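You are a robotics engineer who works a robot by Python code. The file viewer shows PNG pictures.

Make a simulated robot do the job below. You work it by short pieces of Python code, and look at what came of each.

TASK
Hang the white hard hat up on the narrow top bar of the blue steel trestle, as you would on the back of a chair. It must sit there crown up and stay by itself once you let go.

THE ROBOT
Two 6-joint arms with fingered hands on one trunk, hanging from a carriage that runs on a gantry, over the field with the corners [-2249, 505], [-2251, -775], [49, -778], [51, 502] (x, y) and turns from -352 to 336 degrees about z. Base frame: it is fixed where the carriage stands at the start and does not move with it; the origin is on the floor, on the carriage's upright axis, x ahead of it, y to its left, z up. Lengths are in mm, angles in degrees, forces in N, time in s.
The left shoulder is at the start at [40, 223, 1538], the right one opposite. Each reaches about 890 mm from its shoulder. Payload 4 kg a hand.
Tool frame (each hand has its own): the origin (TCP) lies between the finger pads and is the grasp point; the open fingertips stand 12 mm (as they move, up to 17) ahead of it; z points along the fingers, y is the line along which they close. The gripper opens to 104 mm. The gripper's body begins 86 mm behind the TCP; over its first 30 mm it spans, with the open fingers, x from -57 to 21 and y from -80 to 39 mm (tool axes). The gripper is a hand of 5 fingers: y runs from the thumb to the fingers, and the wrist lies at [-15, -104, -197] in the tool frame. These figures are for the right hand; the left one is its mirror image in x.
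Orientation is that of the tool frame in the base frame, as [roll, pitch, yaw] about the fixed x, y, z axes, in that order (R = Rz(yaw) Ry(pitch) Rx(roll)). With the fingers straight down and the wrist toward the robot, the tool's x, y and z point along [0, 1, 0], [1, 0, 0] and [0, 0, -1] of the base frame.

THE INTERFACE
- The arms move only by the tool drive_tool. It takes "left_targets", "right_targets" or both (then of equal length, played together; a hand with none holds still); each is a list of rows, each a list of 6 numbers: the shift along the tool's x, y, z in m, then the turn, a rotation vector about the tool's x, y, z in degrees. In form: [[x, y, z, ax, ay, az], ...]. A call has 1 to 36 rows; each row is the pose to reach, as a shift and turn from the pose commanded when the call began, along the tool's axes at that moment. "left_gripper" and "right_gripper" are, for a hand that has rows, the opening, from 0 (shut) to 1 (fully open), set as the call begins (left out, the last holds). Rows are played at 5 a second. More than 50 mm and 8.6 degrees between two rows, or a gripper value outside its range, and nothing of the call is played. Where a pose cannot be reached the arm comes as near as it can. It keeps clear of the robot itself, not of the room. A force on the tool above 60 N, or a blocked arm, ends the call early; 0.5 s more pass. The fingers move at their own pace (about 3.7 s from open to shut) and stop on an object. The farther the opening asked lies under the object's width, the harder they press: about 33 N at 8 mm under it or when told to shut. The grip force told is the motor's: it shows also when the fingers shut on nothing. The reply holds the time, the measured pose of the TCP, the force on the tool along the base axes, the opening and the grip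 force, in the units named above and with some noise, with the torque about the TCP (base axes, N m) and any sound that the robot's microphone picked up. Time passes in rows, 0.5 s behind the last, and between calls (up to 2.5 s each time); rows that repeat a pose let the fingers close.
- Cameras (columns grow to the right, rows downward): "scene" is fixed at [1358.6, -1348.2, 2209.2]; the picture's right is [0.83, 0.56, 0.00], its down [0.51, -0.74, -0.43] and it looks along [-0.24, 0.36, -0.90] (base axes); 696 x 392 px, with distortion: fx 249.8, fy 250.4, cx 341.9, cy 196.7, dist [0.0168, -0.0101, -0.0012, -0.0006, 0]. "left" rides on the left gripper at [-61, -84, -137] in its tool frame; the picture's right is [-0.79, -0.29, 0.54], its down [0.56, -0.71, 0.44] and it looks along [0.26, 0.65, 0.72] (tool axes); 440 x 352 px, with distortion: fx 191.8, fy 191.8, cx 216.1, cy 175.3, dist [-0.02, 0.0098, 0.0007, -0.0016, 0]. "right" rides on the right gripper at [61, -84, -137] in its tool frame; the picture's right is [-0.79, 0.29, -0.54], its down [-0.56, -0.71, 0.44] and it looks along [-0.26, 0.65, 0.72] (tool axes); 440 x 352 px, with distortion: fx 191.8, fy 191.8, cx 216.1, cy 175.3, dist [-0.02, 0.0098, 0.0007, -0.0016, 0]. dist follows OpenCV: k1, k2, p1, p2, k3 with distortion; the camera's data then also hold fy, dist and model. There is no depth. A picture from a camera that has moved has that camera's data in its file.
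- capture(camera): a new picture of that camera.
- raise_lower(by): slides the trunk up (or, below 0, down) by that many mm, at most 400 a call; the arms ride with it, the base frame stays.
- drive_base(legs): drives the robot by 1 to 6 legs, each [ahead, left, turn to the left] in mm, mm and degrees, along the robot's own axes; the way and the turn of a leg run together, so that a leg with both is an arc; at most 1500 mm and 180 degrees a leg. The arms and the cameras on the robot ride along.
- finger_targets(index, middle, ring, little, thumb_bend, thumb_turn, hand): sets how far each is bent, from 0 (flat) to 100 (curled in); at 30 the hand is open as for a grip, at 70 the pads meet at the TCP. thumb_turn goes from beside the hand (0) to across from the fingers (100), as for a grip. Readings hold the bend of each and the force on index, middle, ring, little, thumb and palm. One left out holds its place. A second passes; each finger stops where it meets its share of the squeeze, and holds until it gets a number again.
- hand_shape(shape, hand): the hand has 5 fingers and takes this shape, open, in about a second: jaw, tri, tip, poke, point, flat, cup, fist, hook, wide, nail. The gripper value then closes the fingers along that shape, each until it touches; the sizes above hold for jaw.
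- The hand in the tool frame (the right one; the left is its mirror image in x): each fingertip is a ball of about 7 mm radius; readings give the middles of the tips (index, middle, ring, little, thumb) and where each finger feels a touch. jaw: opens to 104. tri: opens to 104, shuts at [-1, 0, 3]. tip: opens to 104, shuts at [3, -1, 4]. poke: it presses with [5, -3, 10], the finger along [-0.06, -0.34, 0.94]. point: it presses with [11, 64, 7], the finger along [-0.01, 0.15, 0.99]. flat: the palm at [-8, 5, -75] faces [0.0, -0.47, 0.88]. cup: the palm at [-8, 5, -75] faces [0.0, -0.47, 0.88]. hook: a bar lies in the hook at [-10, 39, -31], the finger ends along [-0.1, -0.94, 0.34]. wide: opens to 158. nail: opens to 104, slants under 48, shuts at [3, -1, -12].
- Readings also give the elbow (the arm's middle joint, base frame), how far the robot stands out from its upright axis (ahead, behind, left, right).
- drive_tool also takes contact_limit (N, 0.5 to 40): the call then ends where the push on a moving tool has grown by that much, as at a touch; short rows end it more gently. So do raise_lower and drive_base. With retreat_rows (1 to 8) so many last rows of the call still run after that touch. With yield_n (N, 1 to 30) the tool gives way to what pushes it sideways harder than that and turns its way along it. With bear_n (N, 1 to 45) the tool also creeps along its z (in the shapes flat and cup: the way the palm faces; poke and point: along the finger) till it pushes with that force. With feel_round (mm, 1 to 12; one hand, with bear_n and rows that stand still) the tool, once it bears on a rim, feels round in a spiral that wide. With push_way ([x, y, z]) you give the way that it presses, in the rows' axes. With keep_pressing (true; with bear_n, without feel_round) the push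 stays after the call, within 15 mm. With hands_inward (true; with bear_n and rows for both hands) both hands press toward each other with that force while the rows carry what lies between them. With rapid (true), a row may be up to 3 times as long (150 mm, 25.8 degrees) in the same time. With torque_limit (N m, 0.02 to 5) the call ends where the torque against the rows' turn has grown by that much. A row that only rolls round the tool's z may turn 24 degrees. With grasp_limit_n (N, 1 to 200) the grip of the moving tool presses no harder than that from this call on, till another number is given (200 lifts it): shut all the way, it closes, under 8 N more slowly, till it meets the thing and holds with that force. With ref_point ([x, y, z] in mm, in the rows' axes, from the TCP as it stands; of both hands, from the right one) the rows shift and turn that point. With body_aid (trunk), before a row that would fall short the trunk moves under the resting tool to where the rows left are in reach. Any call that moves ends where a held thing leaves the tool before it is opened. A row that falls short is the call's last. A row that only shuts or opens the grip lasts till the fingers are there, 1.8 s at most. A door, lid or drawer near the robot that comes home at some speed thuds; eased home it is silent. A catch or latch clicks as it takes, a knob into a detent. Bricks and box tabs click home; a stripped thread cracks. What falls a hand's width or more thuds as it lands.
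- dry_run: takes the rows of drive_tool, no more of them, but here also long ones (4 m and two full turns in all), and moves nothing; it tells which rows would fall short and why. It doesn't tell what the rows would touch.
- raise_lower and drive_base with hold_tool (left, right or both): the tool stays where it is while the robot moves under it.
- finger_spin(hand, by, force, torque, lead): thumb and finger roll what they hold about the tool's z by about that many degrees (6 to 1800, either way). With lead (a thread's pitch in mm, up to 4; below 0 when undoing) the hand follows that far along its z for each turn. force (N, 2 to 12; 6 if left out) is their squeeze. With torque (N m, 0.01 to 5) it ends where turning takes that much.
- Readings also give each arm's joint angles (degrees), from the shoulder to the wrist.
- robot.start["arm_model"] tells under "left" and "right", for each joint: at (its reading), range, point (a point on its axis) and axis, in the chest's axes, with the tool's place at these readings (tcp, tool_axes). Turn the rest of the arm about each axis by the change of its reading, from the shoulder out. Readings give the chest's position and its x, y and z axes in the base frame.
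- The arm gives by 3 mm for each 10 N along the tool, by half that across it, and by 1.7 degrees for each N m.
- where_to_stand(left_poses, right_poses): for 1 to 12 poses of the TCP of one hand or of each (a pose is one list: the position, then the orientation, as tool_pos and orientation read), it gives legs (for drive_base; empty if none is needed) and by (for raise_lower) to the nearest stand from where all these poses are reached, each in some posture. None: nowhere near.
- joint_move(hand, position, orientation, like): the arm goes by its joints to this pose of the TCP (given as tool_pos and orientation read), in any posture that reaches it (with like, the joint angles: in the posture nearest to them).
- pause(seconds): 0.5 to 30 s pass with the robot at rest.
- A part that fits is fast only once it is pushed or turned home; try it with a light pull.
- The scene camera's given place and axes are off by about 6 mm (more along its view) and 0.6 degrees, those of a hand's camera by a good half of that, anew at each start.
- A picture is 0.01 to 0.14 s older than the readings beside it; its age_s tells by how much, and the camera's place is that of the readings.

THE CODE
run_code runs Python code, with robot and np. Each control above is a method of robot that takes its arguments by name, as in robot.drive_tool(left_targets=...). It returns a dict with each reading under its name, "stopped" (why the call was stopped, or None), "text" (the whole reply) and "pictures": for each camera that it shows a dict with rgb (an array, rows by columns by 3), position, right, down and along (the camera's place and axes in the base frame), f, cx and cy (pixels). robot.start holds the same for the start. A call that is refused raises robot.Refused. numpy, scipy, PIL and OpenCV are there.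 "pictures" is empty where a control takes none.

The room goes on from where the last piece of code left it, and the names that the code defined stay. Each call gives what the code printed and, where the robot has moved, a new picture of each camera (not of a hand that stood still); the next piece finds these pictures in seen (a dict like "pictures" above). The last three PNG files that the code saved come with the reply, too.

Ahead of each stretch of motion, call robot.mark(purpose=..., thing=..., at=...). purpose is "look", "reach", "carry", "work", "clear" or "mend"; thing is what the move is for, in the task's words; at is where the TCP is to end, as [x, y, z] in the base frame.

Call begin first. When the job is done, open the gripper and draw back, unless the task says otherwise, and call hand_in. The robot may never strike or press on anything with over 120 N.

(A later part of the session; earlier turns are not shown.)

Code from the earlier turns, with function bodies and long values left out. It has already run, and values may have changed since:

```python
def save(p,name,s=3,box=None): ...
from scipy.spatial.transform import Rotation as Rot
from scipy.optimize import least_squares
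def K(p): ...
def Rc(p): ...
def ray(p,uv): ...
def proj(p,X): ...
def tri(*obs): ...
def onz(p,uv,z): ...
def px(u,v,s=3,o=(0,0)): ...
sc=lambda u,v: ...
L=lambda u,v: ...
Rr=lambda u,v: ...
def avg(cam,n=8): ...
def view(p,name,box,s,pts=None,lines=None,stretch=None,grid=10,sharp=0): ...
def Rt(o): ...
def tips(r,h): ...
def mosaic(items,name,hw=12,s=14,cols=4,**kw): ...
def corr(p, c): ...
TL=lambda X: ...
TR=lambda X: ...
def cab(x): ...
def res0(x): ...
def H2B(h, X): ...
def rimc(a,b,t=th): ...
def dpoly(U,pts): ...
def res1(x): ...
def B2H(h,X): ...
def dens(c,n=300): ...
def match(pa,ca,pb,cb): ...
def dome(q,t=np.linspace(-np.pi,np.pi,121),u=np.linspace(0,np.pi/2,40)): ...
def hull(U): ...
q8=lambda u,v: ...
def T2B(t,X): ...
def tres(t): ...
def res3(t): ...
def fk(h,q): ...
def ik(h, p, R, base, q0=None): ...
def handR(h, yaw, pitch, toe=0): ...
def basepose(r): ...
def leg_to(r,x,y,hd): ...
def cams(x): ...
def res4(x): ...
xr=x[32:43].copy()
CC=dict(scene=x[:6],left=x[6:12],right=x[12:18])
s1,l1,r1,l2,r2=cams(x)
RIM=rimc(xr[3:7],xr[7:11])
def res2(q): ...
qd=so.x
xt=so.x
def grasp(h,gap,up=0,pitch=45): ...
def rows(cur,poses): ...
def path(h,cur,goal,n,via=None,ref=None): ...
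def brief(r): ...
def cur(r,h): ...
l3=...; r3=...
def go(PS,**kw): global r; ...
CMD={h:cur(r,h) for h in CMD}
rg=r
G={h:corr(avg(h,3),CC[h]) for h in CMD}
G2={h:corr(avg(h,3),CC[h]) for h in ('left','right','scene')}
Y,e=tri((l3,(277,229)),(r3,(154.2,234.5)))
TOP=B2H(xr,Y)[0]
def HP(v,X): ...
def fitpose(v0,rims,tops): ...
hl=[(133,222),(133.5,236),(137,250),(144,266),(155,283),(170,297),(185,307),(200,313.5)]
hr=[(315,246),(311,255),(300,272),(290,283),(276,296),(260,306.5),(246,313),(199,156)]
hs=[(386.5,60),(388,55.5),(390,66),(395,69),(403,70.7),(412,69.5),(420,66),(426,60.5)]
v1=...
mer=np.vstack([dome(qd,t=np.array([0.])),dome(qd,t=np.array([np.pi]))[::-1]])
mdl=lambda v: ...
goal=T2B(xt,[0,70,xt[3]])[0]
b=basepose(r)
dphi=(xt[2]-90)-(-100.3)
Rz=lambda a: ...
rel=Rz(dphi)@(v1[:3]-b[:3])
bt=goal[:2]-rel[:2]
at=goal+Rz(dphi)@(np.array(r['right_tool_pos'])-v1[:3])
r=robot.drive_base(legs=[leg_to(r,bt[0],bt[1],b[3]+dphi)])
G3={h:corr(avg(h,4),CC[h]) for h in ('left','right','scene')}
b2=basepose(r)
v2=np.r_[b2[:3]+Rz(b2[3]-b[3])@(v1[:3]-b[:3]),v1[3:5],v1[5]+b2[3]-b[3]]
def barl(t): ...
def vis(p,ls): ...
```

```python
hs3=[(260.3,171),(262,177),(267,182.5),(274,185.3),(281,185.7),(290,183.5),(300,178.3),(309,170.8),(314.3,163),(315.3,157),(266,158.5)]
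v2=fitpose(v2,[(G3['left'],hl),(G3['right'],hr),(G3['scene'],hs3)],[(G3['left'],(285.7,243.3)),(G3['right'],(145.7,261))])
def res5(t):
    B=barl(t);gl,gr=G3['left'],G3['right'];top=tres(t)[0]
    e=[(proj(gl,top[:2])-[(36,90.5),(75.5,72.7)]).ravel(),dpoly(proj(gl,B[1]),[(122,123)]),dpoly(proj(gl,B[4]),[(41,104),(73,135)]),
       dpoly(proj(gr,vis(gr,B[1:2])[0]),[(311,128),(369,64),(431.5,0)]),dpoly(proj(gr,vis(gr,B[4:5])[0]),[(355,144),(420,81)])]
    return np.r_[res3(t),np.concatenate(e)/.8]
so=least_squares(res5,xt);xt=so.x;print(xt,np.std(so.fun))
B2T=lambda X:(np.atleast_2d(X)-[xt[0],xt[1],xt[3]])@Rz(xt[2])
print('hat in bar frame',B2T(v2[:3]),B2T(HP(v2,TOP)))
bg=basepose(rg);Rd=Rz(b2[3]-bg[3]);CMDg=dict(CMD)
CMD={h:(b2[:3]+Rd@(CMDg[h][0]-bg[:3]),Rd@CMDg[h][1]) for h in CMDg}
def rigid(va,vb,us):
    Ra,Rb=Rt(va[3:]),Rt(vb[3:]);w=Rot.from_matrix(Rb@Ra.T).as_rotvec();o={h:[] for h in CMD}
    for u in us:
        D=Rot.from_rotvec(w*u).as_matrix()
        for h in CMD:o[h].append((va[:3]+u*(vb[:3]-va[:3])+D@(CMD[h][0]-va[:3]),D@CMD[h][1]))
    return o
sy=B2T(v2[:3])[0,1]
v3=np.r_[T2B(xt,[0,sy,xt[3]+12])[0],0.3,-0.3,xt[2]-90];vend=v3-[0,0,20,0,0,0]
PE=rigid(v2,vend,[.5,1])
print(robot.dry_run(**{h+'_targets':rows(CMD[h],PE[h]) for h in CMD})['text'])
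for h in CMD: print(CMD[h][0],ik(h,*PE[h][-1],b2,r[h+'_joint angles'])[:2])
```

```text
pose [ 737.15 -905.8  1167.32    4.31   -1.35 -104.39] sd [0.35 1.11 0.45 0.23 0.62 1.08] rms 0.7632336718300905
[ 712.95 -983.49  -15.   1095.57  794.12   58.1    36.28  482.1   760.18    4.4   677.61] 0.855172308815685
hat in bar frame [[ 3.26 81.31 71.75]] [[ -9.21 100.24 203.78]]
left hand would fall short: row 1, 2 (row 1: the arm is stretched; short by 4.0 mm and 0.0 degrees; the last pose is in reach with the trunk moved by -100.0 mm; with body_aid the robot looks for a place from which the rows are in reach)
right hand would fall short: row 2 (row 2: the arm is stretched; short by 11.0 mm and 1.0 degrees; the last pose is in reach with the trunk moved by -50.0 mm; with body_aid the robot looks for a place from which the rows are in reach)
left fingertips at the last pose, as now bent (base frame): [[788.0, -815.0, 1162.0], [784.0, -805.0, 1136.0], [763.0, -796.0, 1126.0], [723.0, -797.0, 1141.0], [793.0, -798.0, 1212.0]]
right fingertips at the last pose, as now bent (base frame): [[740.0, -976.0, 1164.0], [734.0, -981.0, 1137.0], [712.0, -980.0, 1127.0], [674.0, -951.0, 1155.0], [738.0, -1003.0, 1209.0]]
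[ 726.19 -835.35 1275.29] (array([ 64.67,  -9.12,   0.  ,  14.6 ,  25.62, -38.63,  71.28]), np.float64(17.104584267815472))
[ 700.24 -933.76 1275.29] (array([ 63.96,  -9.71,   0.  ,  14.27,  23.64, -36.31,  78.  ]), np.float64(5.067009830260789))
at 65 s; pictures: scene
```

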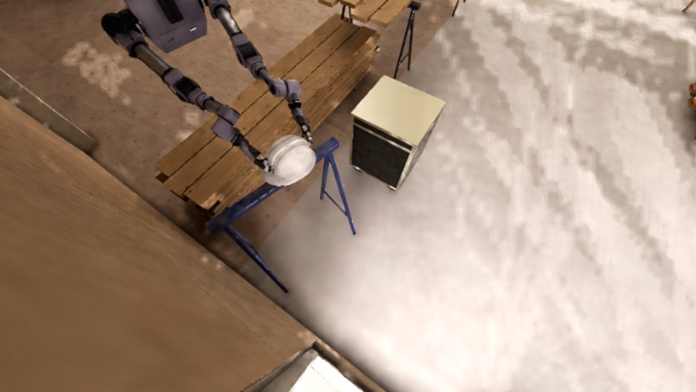

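```python
v3=np.r_[T2B(xt,[0,sy,v2[2]-5])[0],0.4,-0.3,xt[2]-90]
PE=rigid(v2,v3,[.2,.5,.8,1])
d=robot.dry_run(**{h+'_targets':rows(CMD[h],PE[h]) for h in CMD});print(d['text'])
for h in CMD: print(ik(h,*PE[h][-1],b2,r[h+'_joint angles'])[:2])
if 'every row is in reach' in d['text']:
    at=PE['right'][-1][0]-[0,0,v3[2]-xt[3]]
    robot.mark(purpose='carry',thing='white hard hat',at=[float(a) for a in at])
    go(PE);brief(r)
    G4={h:corr(avg(h,4),CC[h]) for h in ('left','right','scene')}
    view(G4['left'],'l.png',(110,100,380,352),4,grid=10,lines=mdl(v3)[:1],pts=HP(v3,TOP));view(G4['right'],'r.png',(60,100,330,352),4,grid=10,lines=mdl(v3)[:1],pts=HP(v3,TOP))
    view(G4['scene'],'s.png',(240,115,345,205),10,lines=mdl(v3)[:2]+barl(xt)[:4])
```

```text
every row is in reach
left fingertips at the last pose, as now bent (base frame): [[788.0, -815.0, 1237.0], [784.0, -805.0, 1211.0], [763.0, -796.0, 1200.0], [723.0, -797.0, 1215.0], [793.0, -798.0, 1287.0]]
right fingertips at the last pose, as now bent (base frame): [[740.0, -977.0, 1239.0], [734.0, -981.0, 1212.0], [711.0, -981.0, 1201.0], [674.0, -951.0, 1230.0], [737.0, -1003.0, 1284.0]]
(array([ 69.02,  -8.67,   0.  ,  19.3 ,  24.75, -49.75,  74.39]), np.float64(7.439519654939514e-13))
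(array([ 57.69, -10.51,   0.  ,  39.57,  16.31, -54.96,  86.72]), np.float64(1.2421394301333752e-11))
stopped None clock 68.7 base [ -68.   -717.5  1565.9   -12.18]
left [738.0, -823.8, 1271.0] [-123.3, 41.0, 162.6] F [5.2, 24.2, -1.7] T [1.23, -0.3, 0.57] 
  bend [24.0, 12.0, 12.0, 43.0, 82.0, 25.0] ff [7.1, 5.7, 5.1, 8.2, 0.0, 0.1] q [67.9, -8.4, 0.0, 21.7, 20.3, -50.7, 76.7]
right [702.9, -952.4, 1269.6] [-120.3, -41.4, -16.2] F [-6.7, -23.6, -2.6] T [-1.16, 0.35, -0.69] 
  bend [31.0, 17.0, 17.0, 59.0, 82.0, 25.0] ff [7.4, 9.0, 8.1, 1.0, 0.1, 0.0] q [57.1, -10.3, 0.0, 40.8, 12.2, -55.3, 88.8]
at 70 s; pictures: scene, right, left, l.png, r.png, s.png
```

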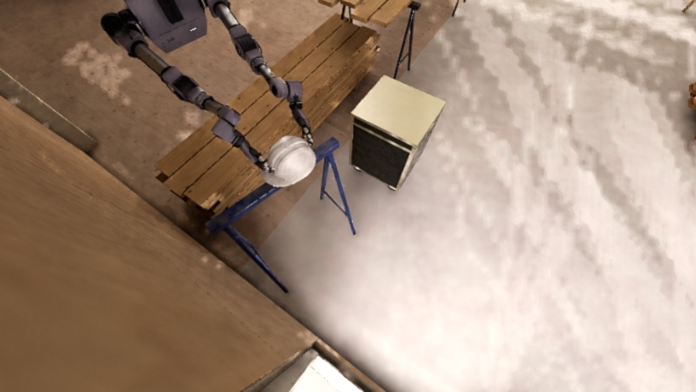

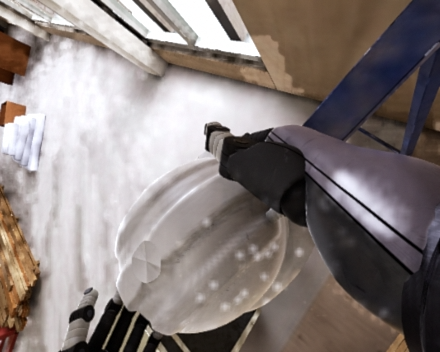

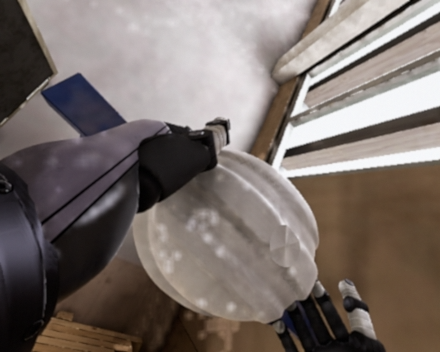

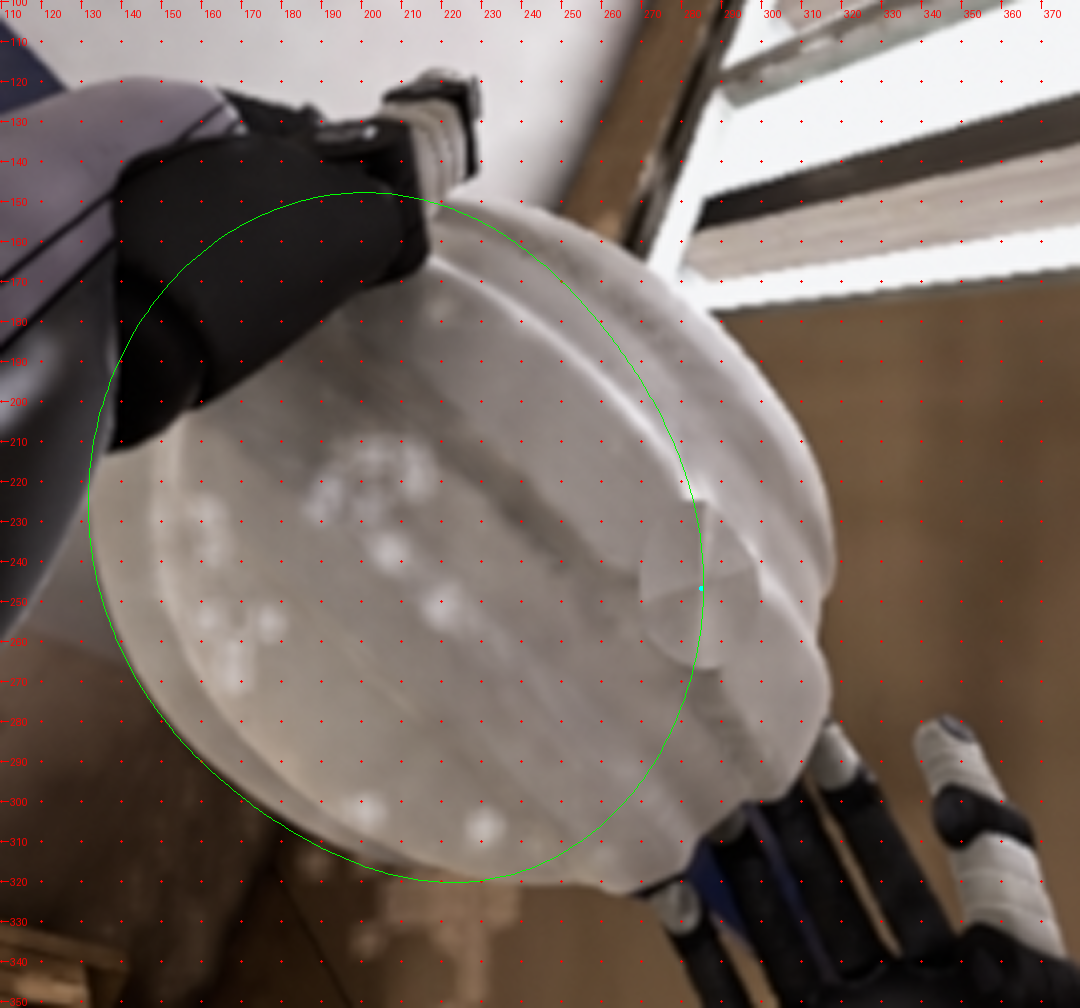

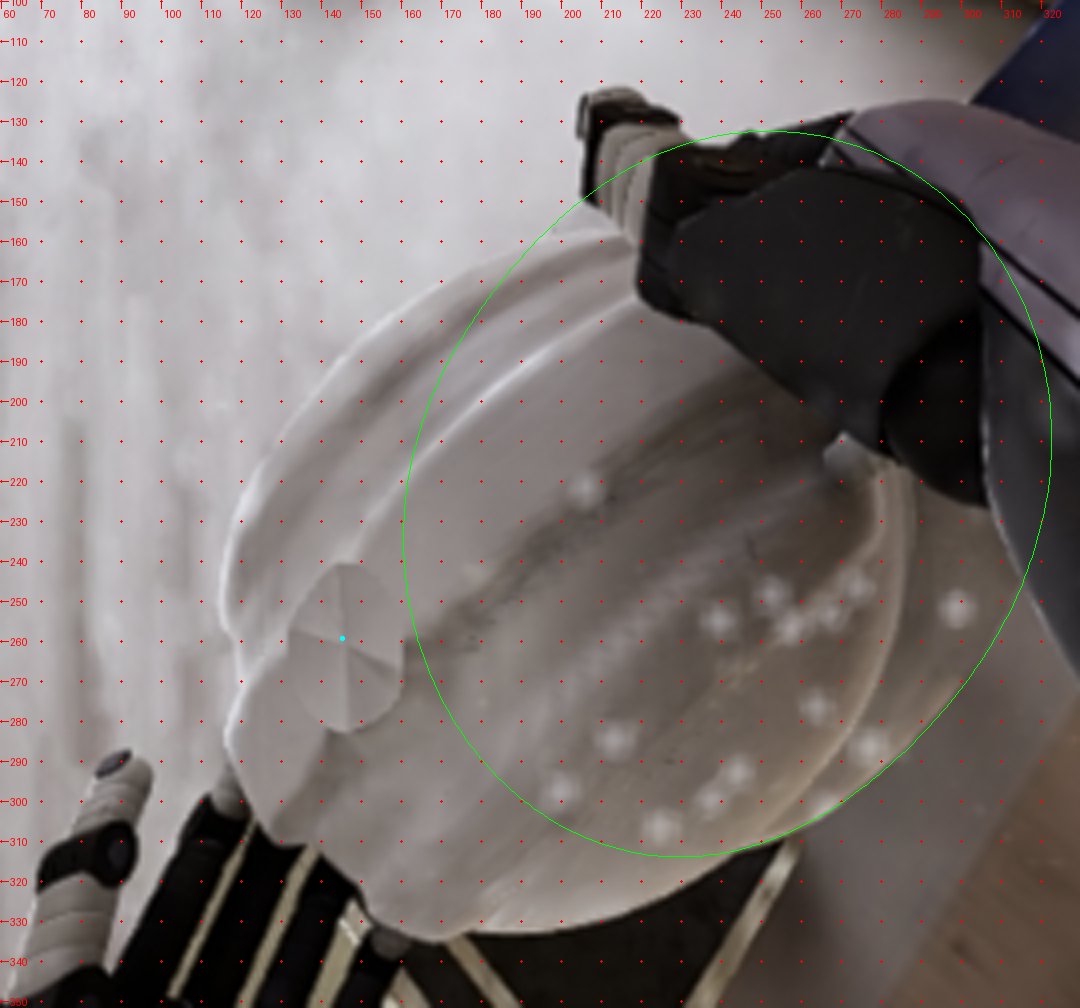

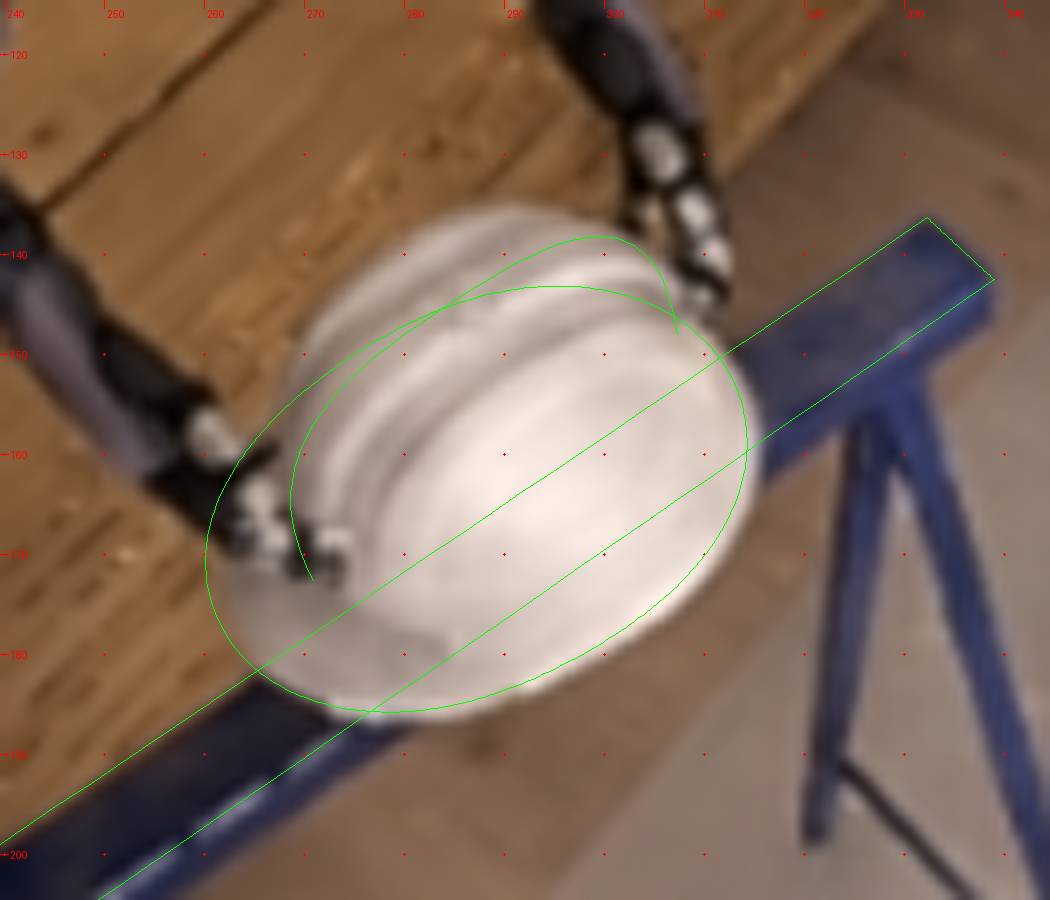

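```python
rb=r
r=robot.raise_lower(by=-69,contact_limit=3);print(r['text'])
G5={h:corr(avg(h,4),CC[h]) for h in ('left','right','scene')}
dz=np.mean([r[h+'_tool_pos'][2]-rb[h+'_tool_pos'][2] for h in CMD]);v4=v3+[0,0,dz,0,0,0];print(dz,v4)
view(G5['left'],'l.png',(40,50,380,352),3,grid=10,lines=mdl(v4)[:1]+vis(G5['left'],barl(xt)),pts=HP(v4,TOP));view(G5['right'],'r.png',(60,50,400,352),3,grid=10,lines=mdl(v4)[:1]+vis(G5['right'],barl(xt)),pts=HP(v4,TOP))
view(G5['scene'],'s.png',(240,115,345,205),10,lines=mdl(v4)[:2]+barl(xt)[:4])
```

```text
clock: 76.2
left_tool_pos: [739.5, -816.8, 1216.1]
left_orientation: [-125.1, 40.8, 162.1]
left_force: [3.2, 12.4, -0.6]
left_ft_torque: [0.61, -0.13, 0.26]
left_finger_gap: 8.4
left_finger_force: 29.7
left_shape: cup
left_bend: [31.0, 18.0, 18.0, 48.0, 82.0, 25.0]
left_finger forces: [2.3, 4.0, 3.7, 3.2, 0.1, 0.1]
left_fingertips: [[-11.3, 59.9, -0.8], [9.5, 79.7, 0.6], [32.8, 76.2, -5.4], [51.0, 37.3, -14.6], [-45.5, 46.0, -38.5]]
left_touch: [[-8.9, 58.5, 3.6], [11.4, 76.7, 3.6], [32.8, 73.7, -1.9], [47.5, 40.7, -9.0], -]
left_joint angles: [68.0, -8.3, 0.0, 21.3, 18.6, -50.2, 77.3]
left_elbow: [325.7, -624.0, 1413.0]
right_tool_pos: [702.8, -958.8, 1214.6]
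right_orientation: [-122.0, -41.3, -15.8]
right_force: [-2.7, -10.4, -1.6]
right_ft_torque: [-0.56, 0.22, -0.3]
right_finger_gap: 0.0
right_finger_force: 30.0
right_shape: cup
right_bend: [37.0, 23.0, 23.0, 63.0, 82.0, 25.0]
right_finger forces: [2.1, 4.9, 4.8, 0.1, 0.0, 0.0]
right_fingertips: [[10.1, 50.4, 1.6], [-9.8, 70.6, 4.6], [-32.5, 69.2, -3.2], [-47.5, 18.7, -14.9], [45.1, 46.7, -37.6]]
right_touch: [[7.6, 47.6, 5.8], [-10.8, 68.6, 9.9], [-32.2, 65.8, 0.9], -, -]
right_joint angles: [57.1, -10.2, 0.0, 40.6, 10.7, -55.2, 89.3]
right_elbow: [232.9, -946.1, 1352.6]
trunk travel left (down, up): [-685.0, 115.0]
robot x, y, heading: [-68.4, -718.1, -12.3]
stands out: [874.0, 94.0, 286.0, 287.0]
chest position: [-67.3, -717.7, 1512.7]
chest axes: [[0.9775, -0.211, -0.0002], [0.211, 0.9775, 0.0001], [0.0002, -0.0001, 1.0]]
stopped: the force on the tool changed by as much as was asked; the commanded pose is now the measured one
-54.950000000000045 [ 734.   -904.95 1107.37    0.4    -0.3  -105.  ]
at 78 s; pictures: scene, right, left, l.png, r.png, s.png
```

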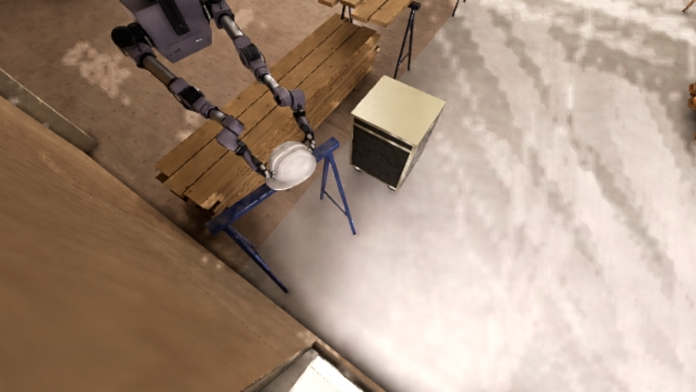

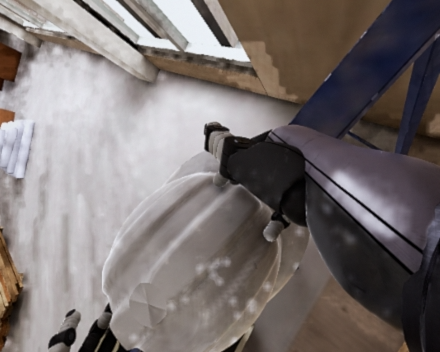

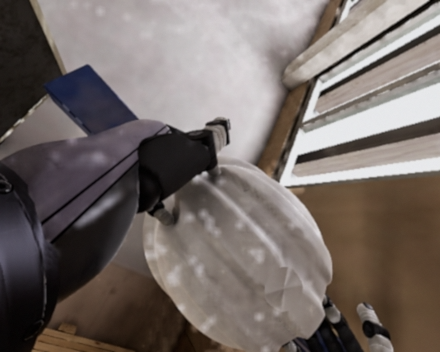

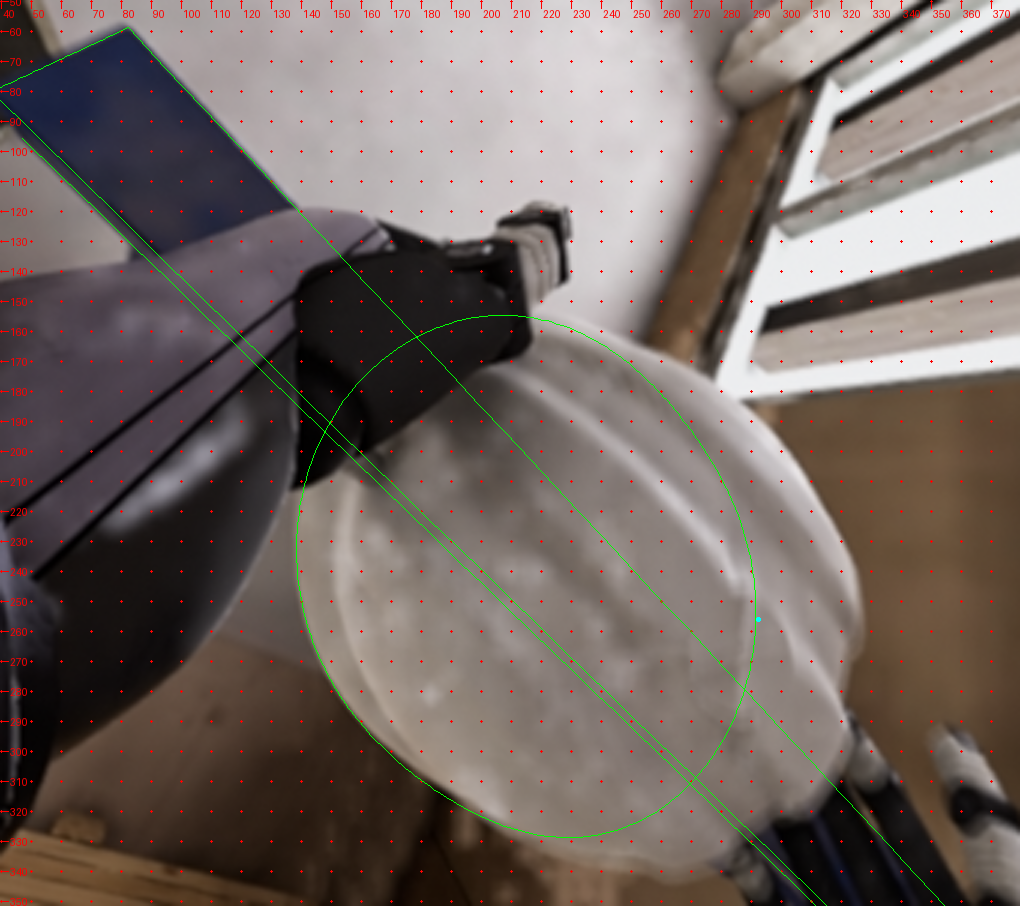

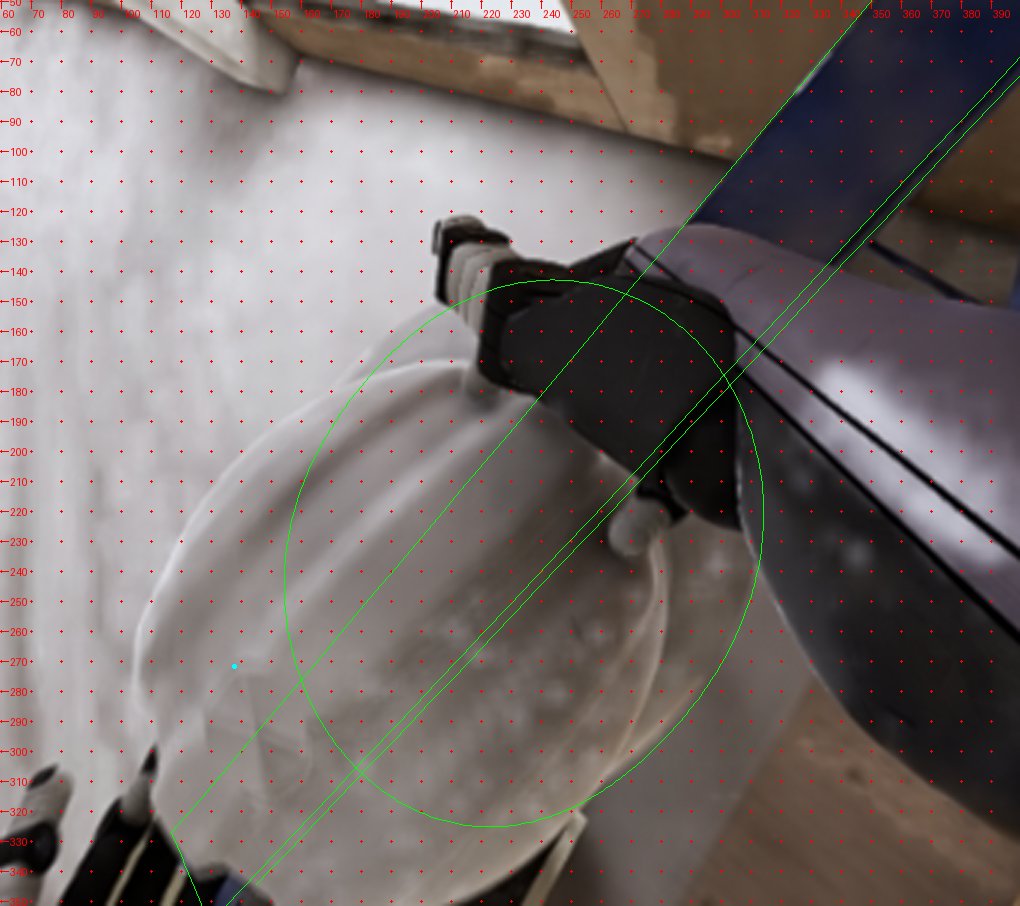

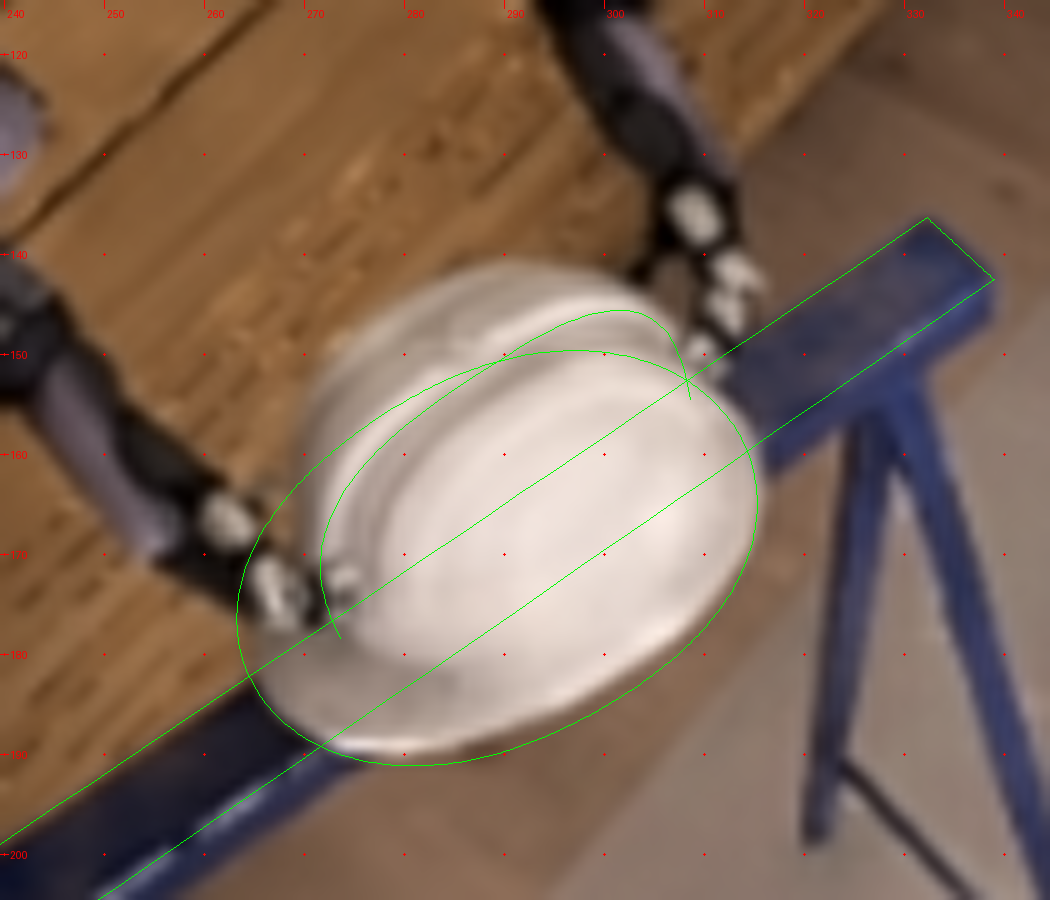

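```python
r=robot.pause(seconds=0.5);print(r['text'])
G6={h:corr(avg(h,2),CC[h]) for h in ('left','right','scene')}
T=np.vstack([tips(r,h) for h in CMD]);print(B2T(T))
view(G6['left'],'l.png',(110,100,380,352),4,grid=10,sharp=1);view(G6['right'],'r.png',(70,100,340,352),4,grid=10,sharp=1)
view(G6['scene'],'s.png',(250,125,330,200),14,grid=5,sharp=1)
```

```text
clock: 80.3
left_tool_pos: [744.4, -809.1, 1215.3]
left_orientation: [-126.2, 40.8, 162.2]
left_force: [6.8, 22.9, -1.9]
left_mean force: [6.29, 22.7, -2.39]
left_ft_torque: [0.94, -0.23, 0.54]
left_finger_gap: 0.0
left_finger_force: 29.6
left_shape: cup
left_bend: [43.0, 26.0, 27.0, 71.0, 83.0, 25.0]
left_finger forces: [7.3, 7.8, 6.6, 0.1, 0.1, 0.0]
left_fingertips: [[-9.9, 44.3, 2.1], [10.7, 64.7, 5.5], [32.2, 63.0, -0.8], [44.6, 9.6, -17.7], [-45.5, 46.0, -38.5]]
left_touch: [[-6.5, 43.8, 7.0], [11.3, 62.6, 9.0], [32.8, 61.3, 3.1], -, -]
left_joint angles: [68.5, -8.0, 0.0, 20.2, 17.6, -49.4, 77.8]
left_elbow: [330.5, -625.9, 1416.3]
right_tool_pos: [701.1, -966.8, 1213.9]
right_orientation: [-122.9, -41.3, -15.7]
right_force: [-6.1, -22.5, -1.1]
right_mean force: [-6.37, -22.98, -1.56]
right_ft_torque: [-0.84, 0.26, -0.56]
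right_finger_gap: 0.0
right_finger_force: 30.4
right_shape: cup
right_bend: [47.0, 30.0, 30.0, 75.0, 85.0, 25.0]
right_finger forces: [10.7, 6.7, 5.3, 0.0, 0.0, 0.0]
right_fingertips: [[9.1, 38.2, 0.7], [-9.6, 58.3, 7.8], [-30.5, 58.8, 0.6], [-44.0, 1.9, -22.2], [45.1, 46.7, -37.6]]
right_touch: [[4.9, 41.4, 9.4], [-10.3, 56.4, 11.0], [-31.7, 56.1, 5.9], -, -]
right_joint angles: [56.7, -9.8, 0.0, 41.5, 9.7, -55.6, 89.8]
right_elbow: [230.2, -949.2, 1350.9]
trunk travel left (down, up): [-685.0, 115.0]
robot x, y, heading: [-68.4, -718.1, -12.3]
stands out: [876.0, 94.0, 286.0, 287.0]
chest position: [-67.3, -717.7, 1512.7]
chest axes: [[0.9775, -0.211, -0.0003], [0.211, 0.9775, 0.0], [0.0003, -0.0001, 1.0]]
[[ 18.05 199.48  98.19]
 [ 14.99 208.95  70.75]
 [ -4.39 213.98  60.56]
 [-49.28 198.25  92.63]
 [ 31.86 232.61 138.57]
 [ 12.24  -7.45  99.95]
 [ 11.81 -12.4   72.03]
 [ -6.27 -18.5   60.86]
 [-55.97  -6.13  97.15]
 [ 29.82 -44.44 133.98]]
at 81 s; pictures: scene, l.png, r.png, s.png
```

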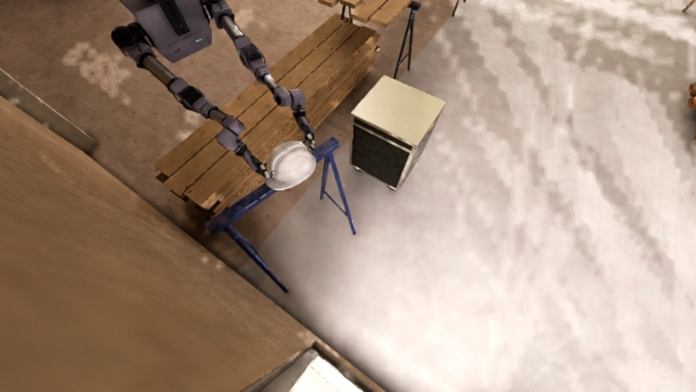

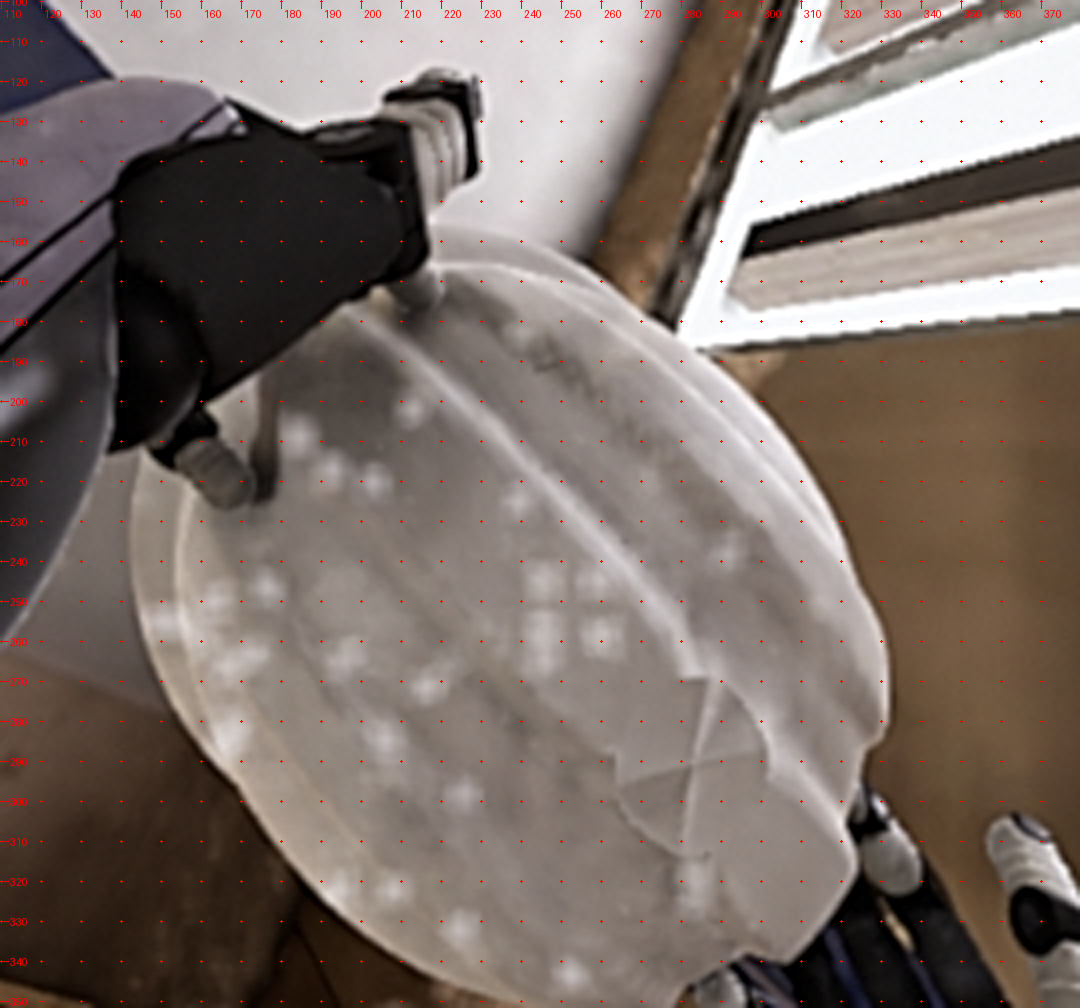

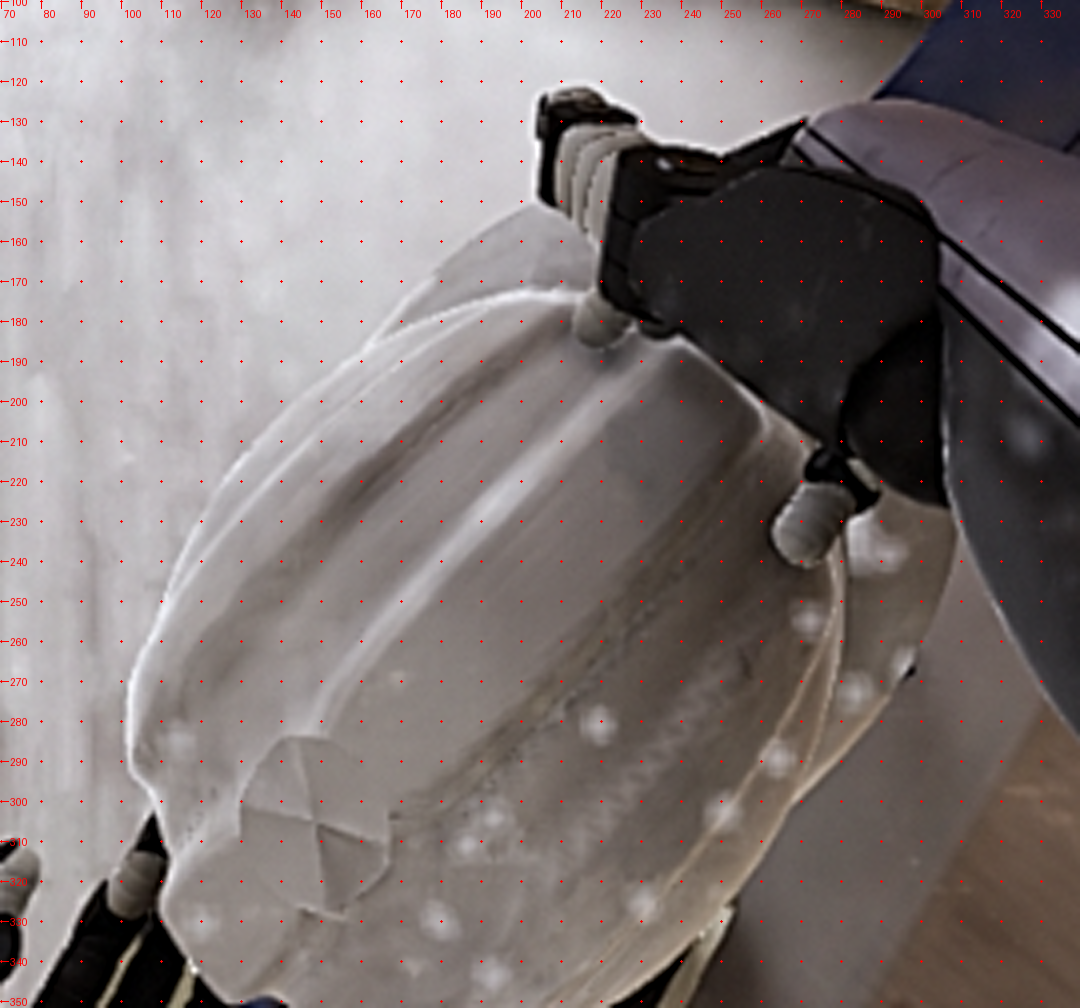

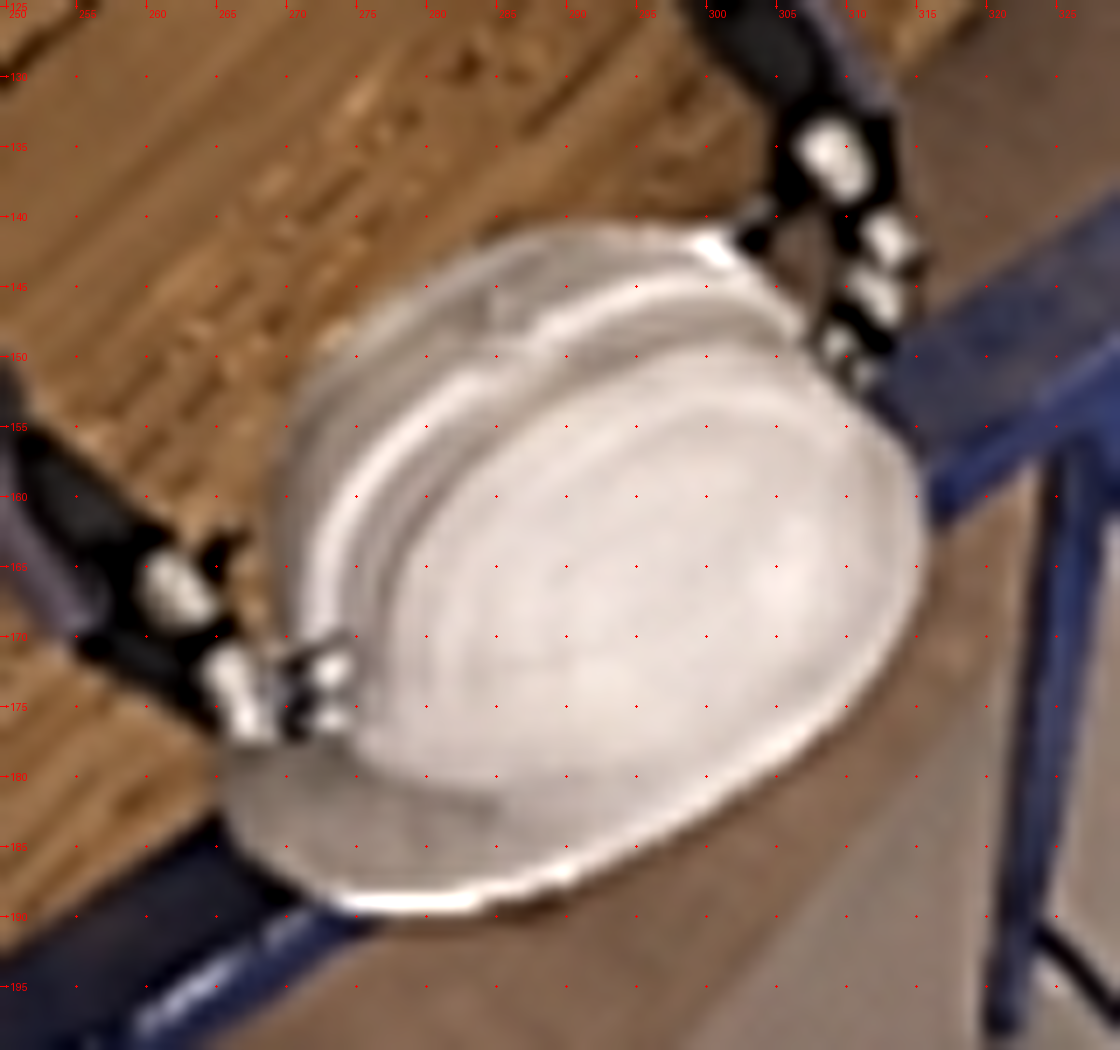

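```python
hl6=[(144.5,214),(142,230),(143,247),(146.5,262),(153,278),(165,293),(220,156),(232,157),(245,161),(257,167.5),(264,173)]
hr6=[(163,186),(170,176),(180,166),(190,157.5),(202,150.5),(308.5,230),(306,247),(299,264),(290,277),(280,289),(270,298.5)]
hs6=[(265.3,180),(267,185.3),(272,188.7),(278,190),(285,189.3),(292,187),(300,182.8),(307,177.5),(313,170.5),(315.7,163),(314.5,157)]
v6=fitpose(v4+[0,0,5,15,0,0],[(G6['left'],hl6),(G6['right'],hr6),(G6['scene'],hs6)],[(G6['left'],(283.3,291)),(G6['right'],(148.3,305))])
print(B2T(v6[:3]),B2T(HP(v6,TOP)))
X=B2T(HP(v6,RIM));m=np.abs(X[:,0])<29;print('rim over the bar',X[m&(X[:,1]>80),2].min(),X[m&(X[:,1]<80),2].min())
print((T-v6[:3])@Rt(v6[3:]))
view(G6['left'],'l.png',(110,100,380,352),3,grid=20,lines=mdl(v6));view(G6['right'],'r.png',(70,100,340,352),3,grid=20,lines=mdl(v6))
view(G6['scene'],'s.png',(250,125,330,200),10,grid=10,lines=mdl(v6))
```

```text
pose [ 736.04 -903.3  1113.82   12.62    0.8  -105.02] sd [0.24 0.45 0.36 0.15 0.3  0.56] rms 0.7969206058355948
[[ 1.54 83.44 18.24]] [[-29.71  97.61 147.74]]
rim over the bar 13.444634545604004 8.999418297706143
[[-117.15   33.18   72.84]
 [-126.23   24.16   46.61]
 [-131.12    3.01   40.83]
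 [-115.82  -33.74   82.14]
 [-150.85   55.36  108.78]
 [  89.74   28.6    78.61]
 [  95.08   22.1    51.53]
 [ 101.34    2.04   44.66]
 [  88.48  -38.58   90.76]
 [ 126.25   53.31  108.47]]
at 81 s; pictures: l.png, r.png, s.png
```

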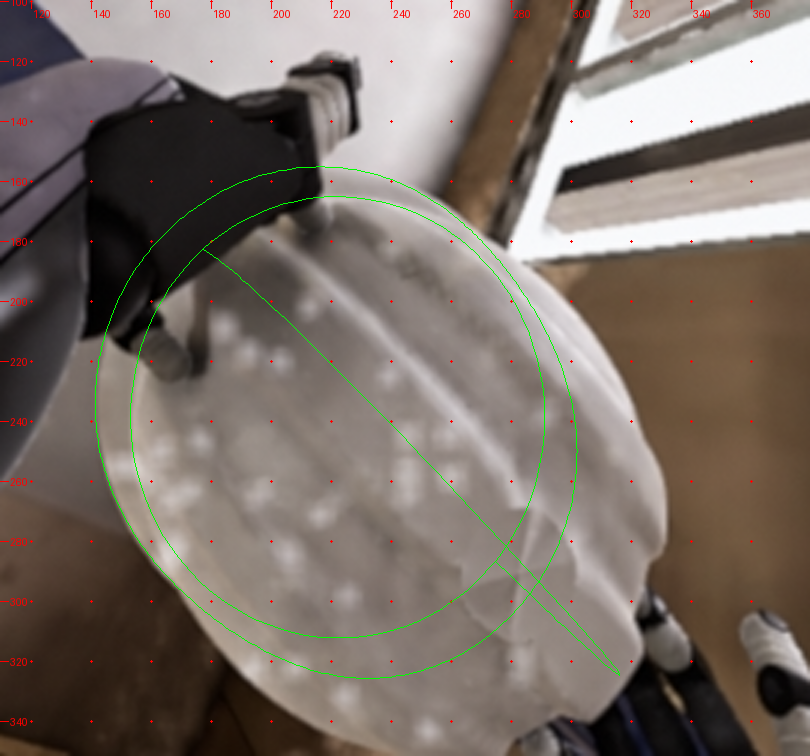

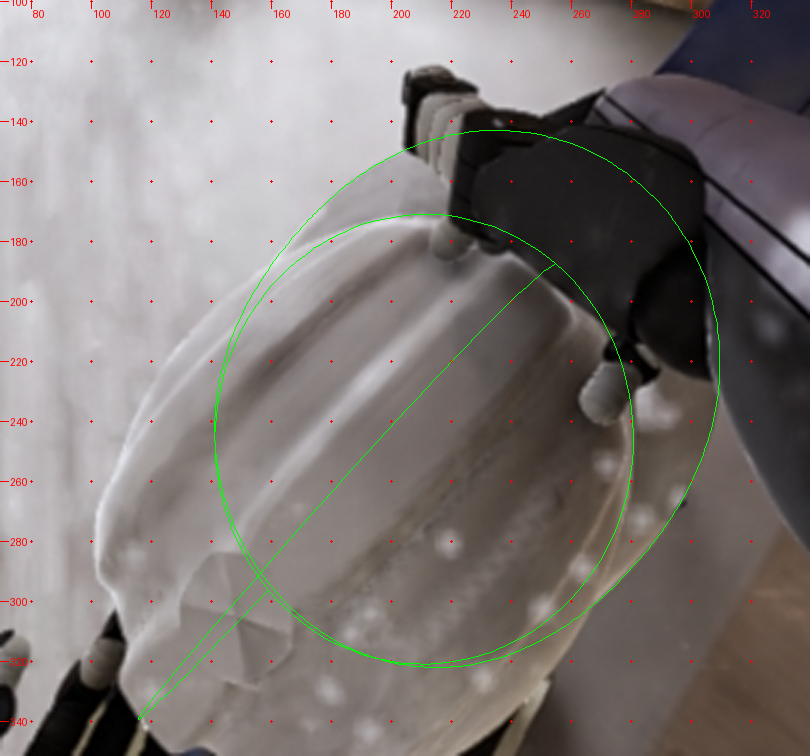

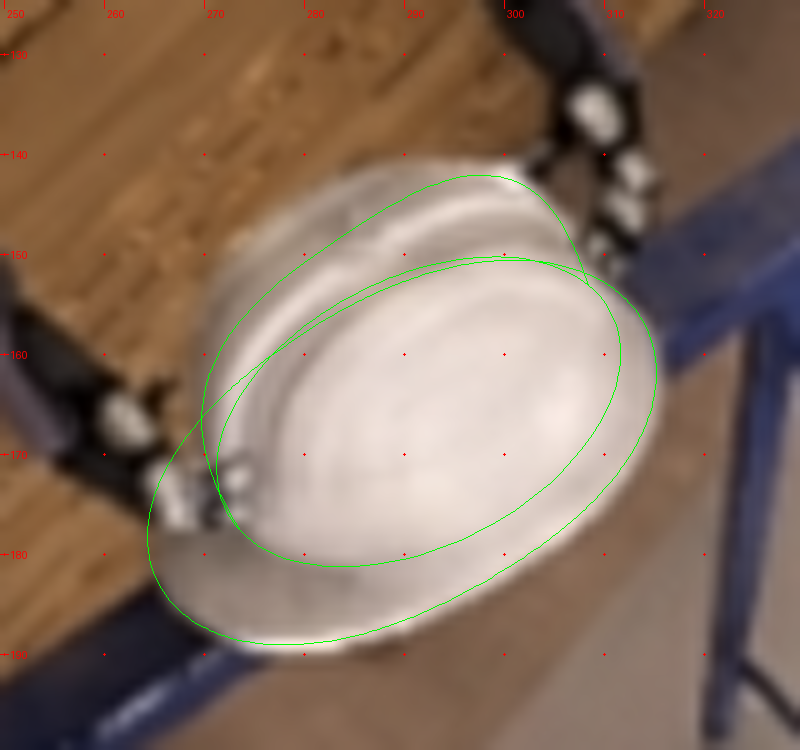

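```python
b6=basepose(r)
# the stop made the pose measured then the commanded one
CMD={h:(np.array(rb[h+'_tool_pos'])+[0,0,-53.7],Rt(rb[h+'_orientation'])) for h in CMD}
sy=B2T(v6[:3])[0,1]
for roll,yaw,dy in((6,-102,0),(6,-102,-20),(5,-101,-20),(4,-100,-20),(3,-99,-30)):
    vt=np.r_[T2B(xt,[0,sy+dy,xt[3]+1])[0],roll,0,yaw];PE=rigid(v6,vt,[.5,1])
    d=robot.dry_run(**{h+'_targets':rows(CMD[h],PE[h]) for h in CMD})
    print(roll,yaw,dy,d['text'].split('\n')[0][:130],[(lambda o:(o[0][[1,3]].round(),round(o[1],1)))(ik(h,*PE[h][-1],b6,r[h+'_joint angles'])) for h in CMD])
```

```text
6 -102 0 left hand would fall short: row 1, 2 (row 1: the arm is stretched; short by 7.0 mm and 3.0 degrees; the last pose is in reach with [(array([-9., 14.]), np.float64(12.6)), (array([-9., 14.]), np.float64(10.4))]
6 -102 -20 left hand would fall short: row 1, 2 (row 1: the arm is stretched; short by 10.0 mm and 3.0 degrees; the last pose is in reach wit [(array([-11.,  13.]), np.float64(13.3)), (array([-7., 14.]), np.float64(8.7))]
5 -101 -20 left hand would fall short: row 1, 2 (row 1: the arm is stretched; short by 11.0 mm and 3.0 degrees; the last pose is in reach wit [(array([-11.,  13.]), np.float64(14.0)), (array([-7., 14.]), np.float64(13.4))]
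4 -100 -20 left hand would fall short: row 1, 2 (row 1: the arm is stretched; short by 11.0 mm and 4.0 degrees; the last pose is in reach wit [(array([-11.,  13.]), np.float64(14.7)), (array([-7., 14.]), np.float64(18.2))]
3 -99 -30 left hand would fall short: row 1, 2 (row 1: the arm is stretched; short by 14.0 mm and 5.0 degrees; no clear posture reaches the  [(array([-12.,  13.]), np.float64(16.1)), (array([-6., 14.]), np.float64(22.3))]
at 84 s; pictures: scene
```

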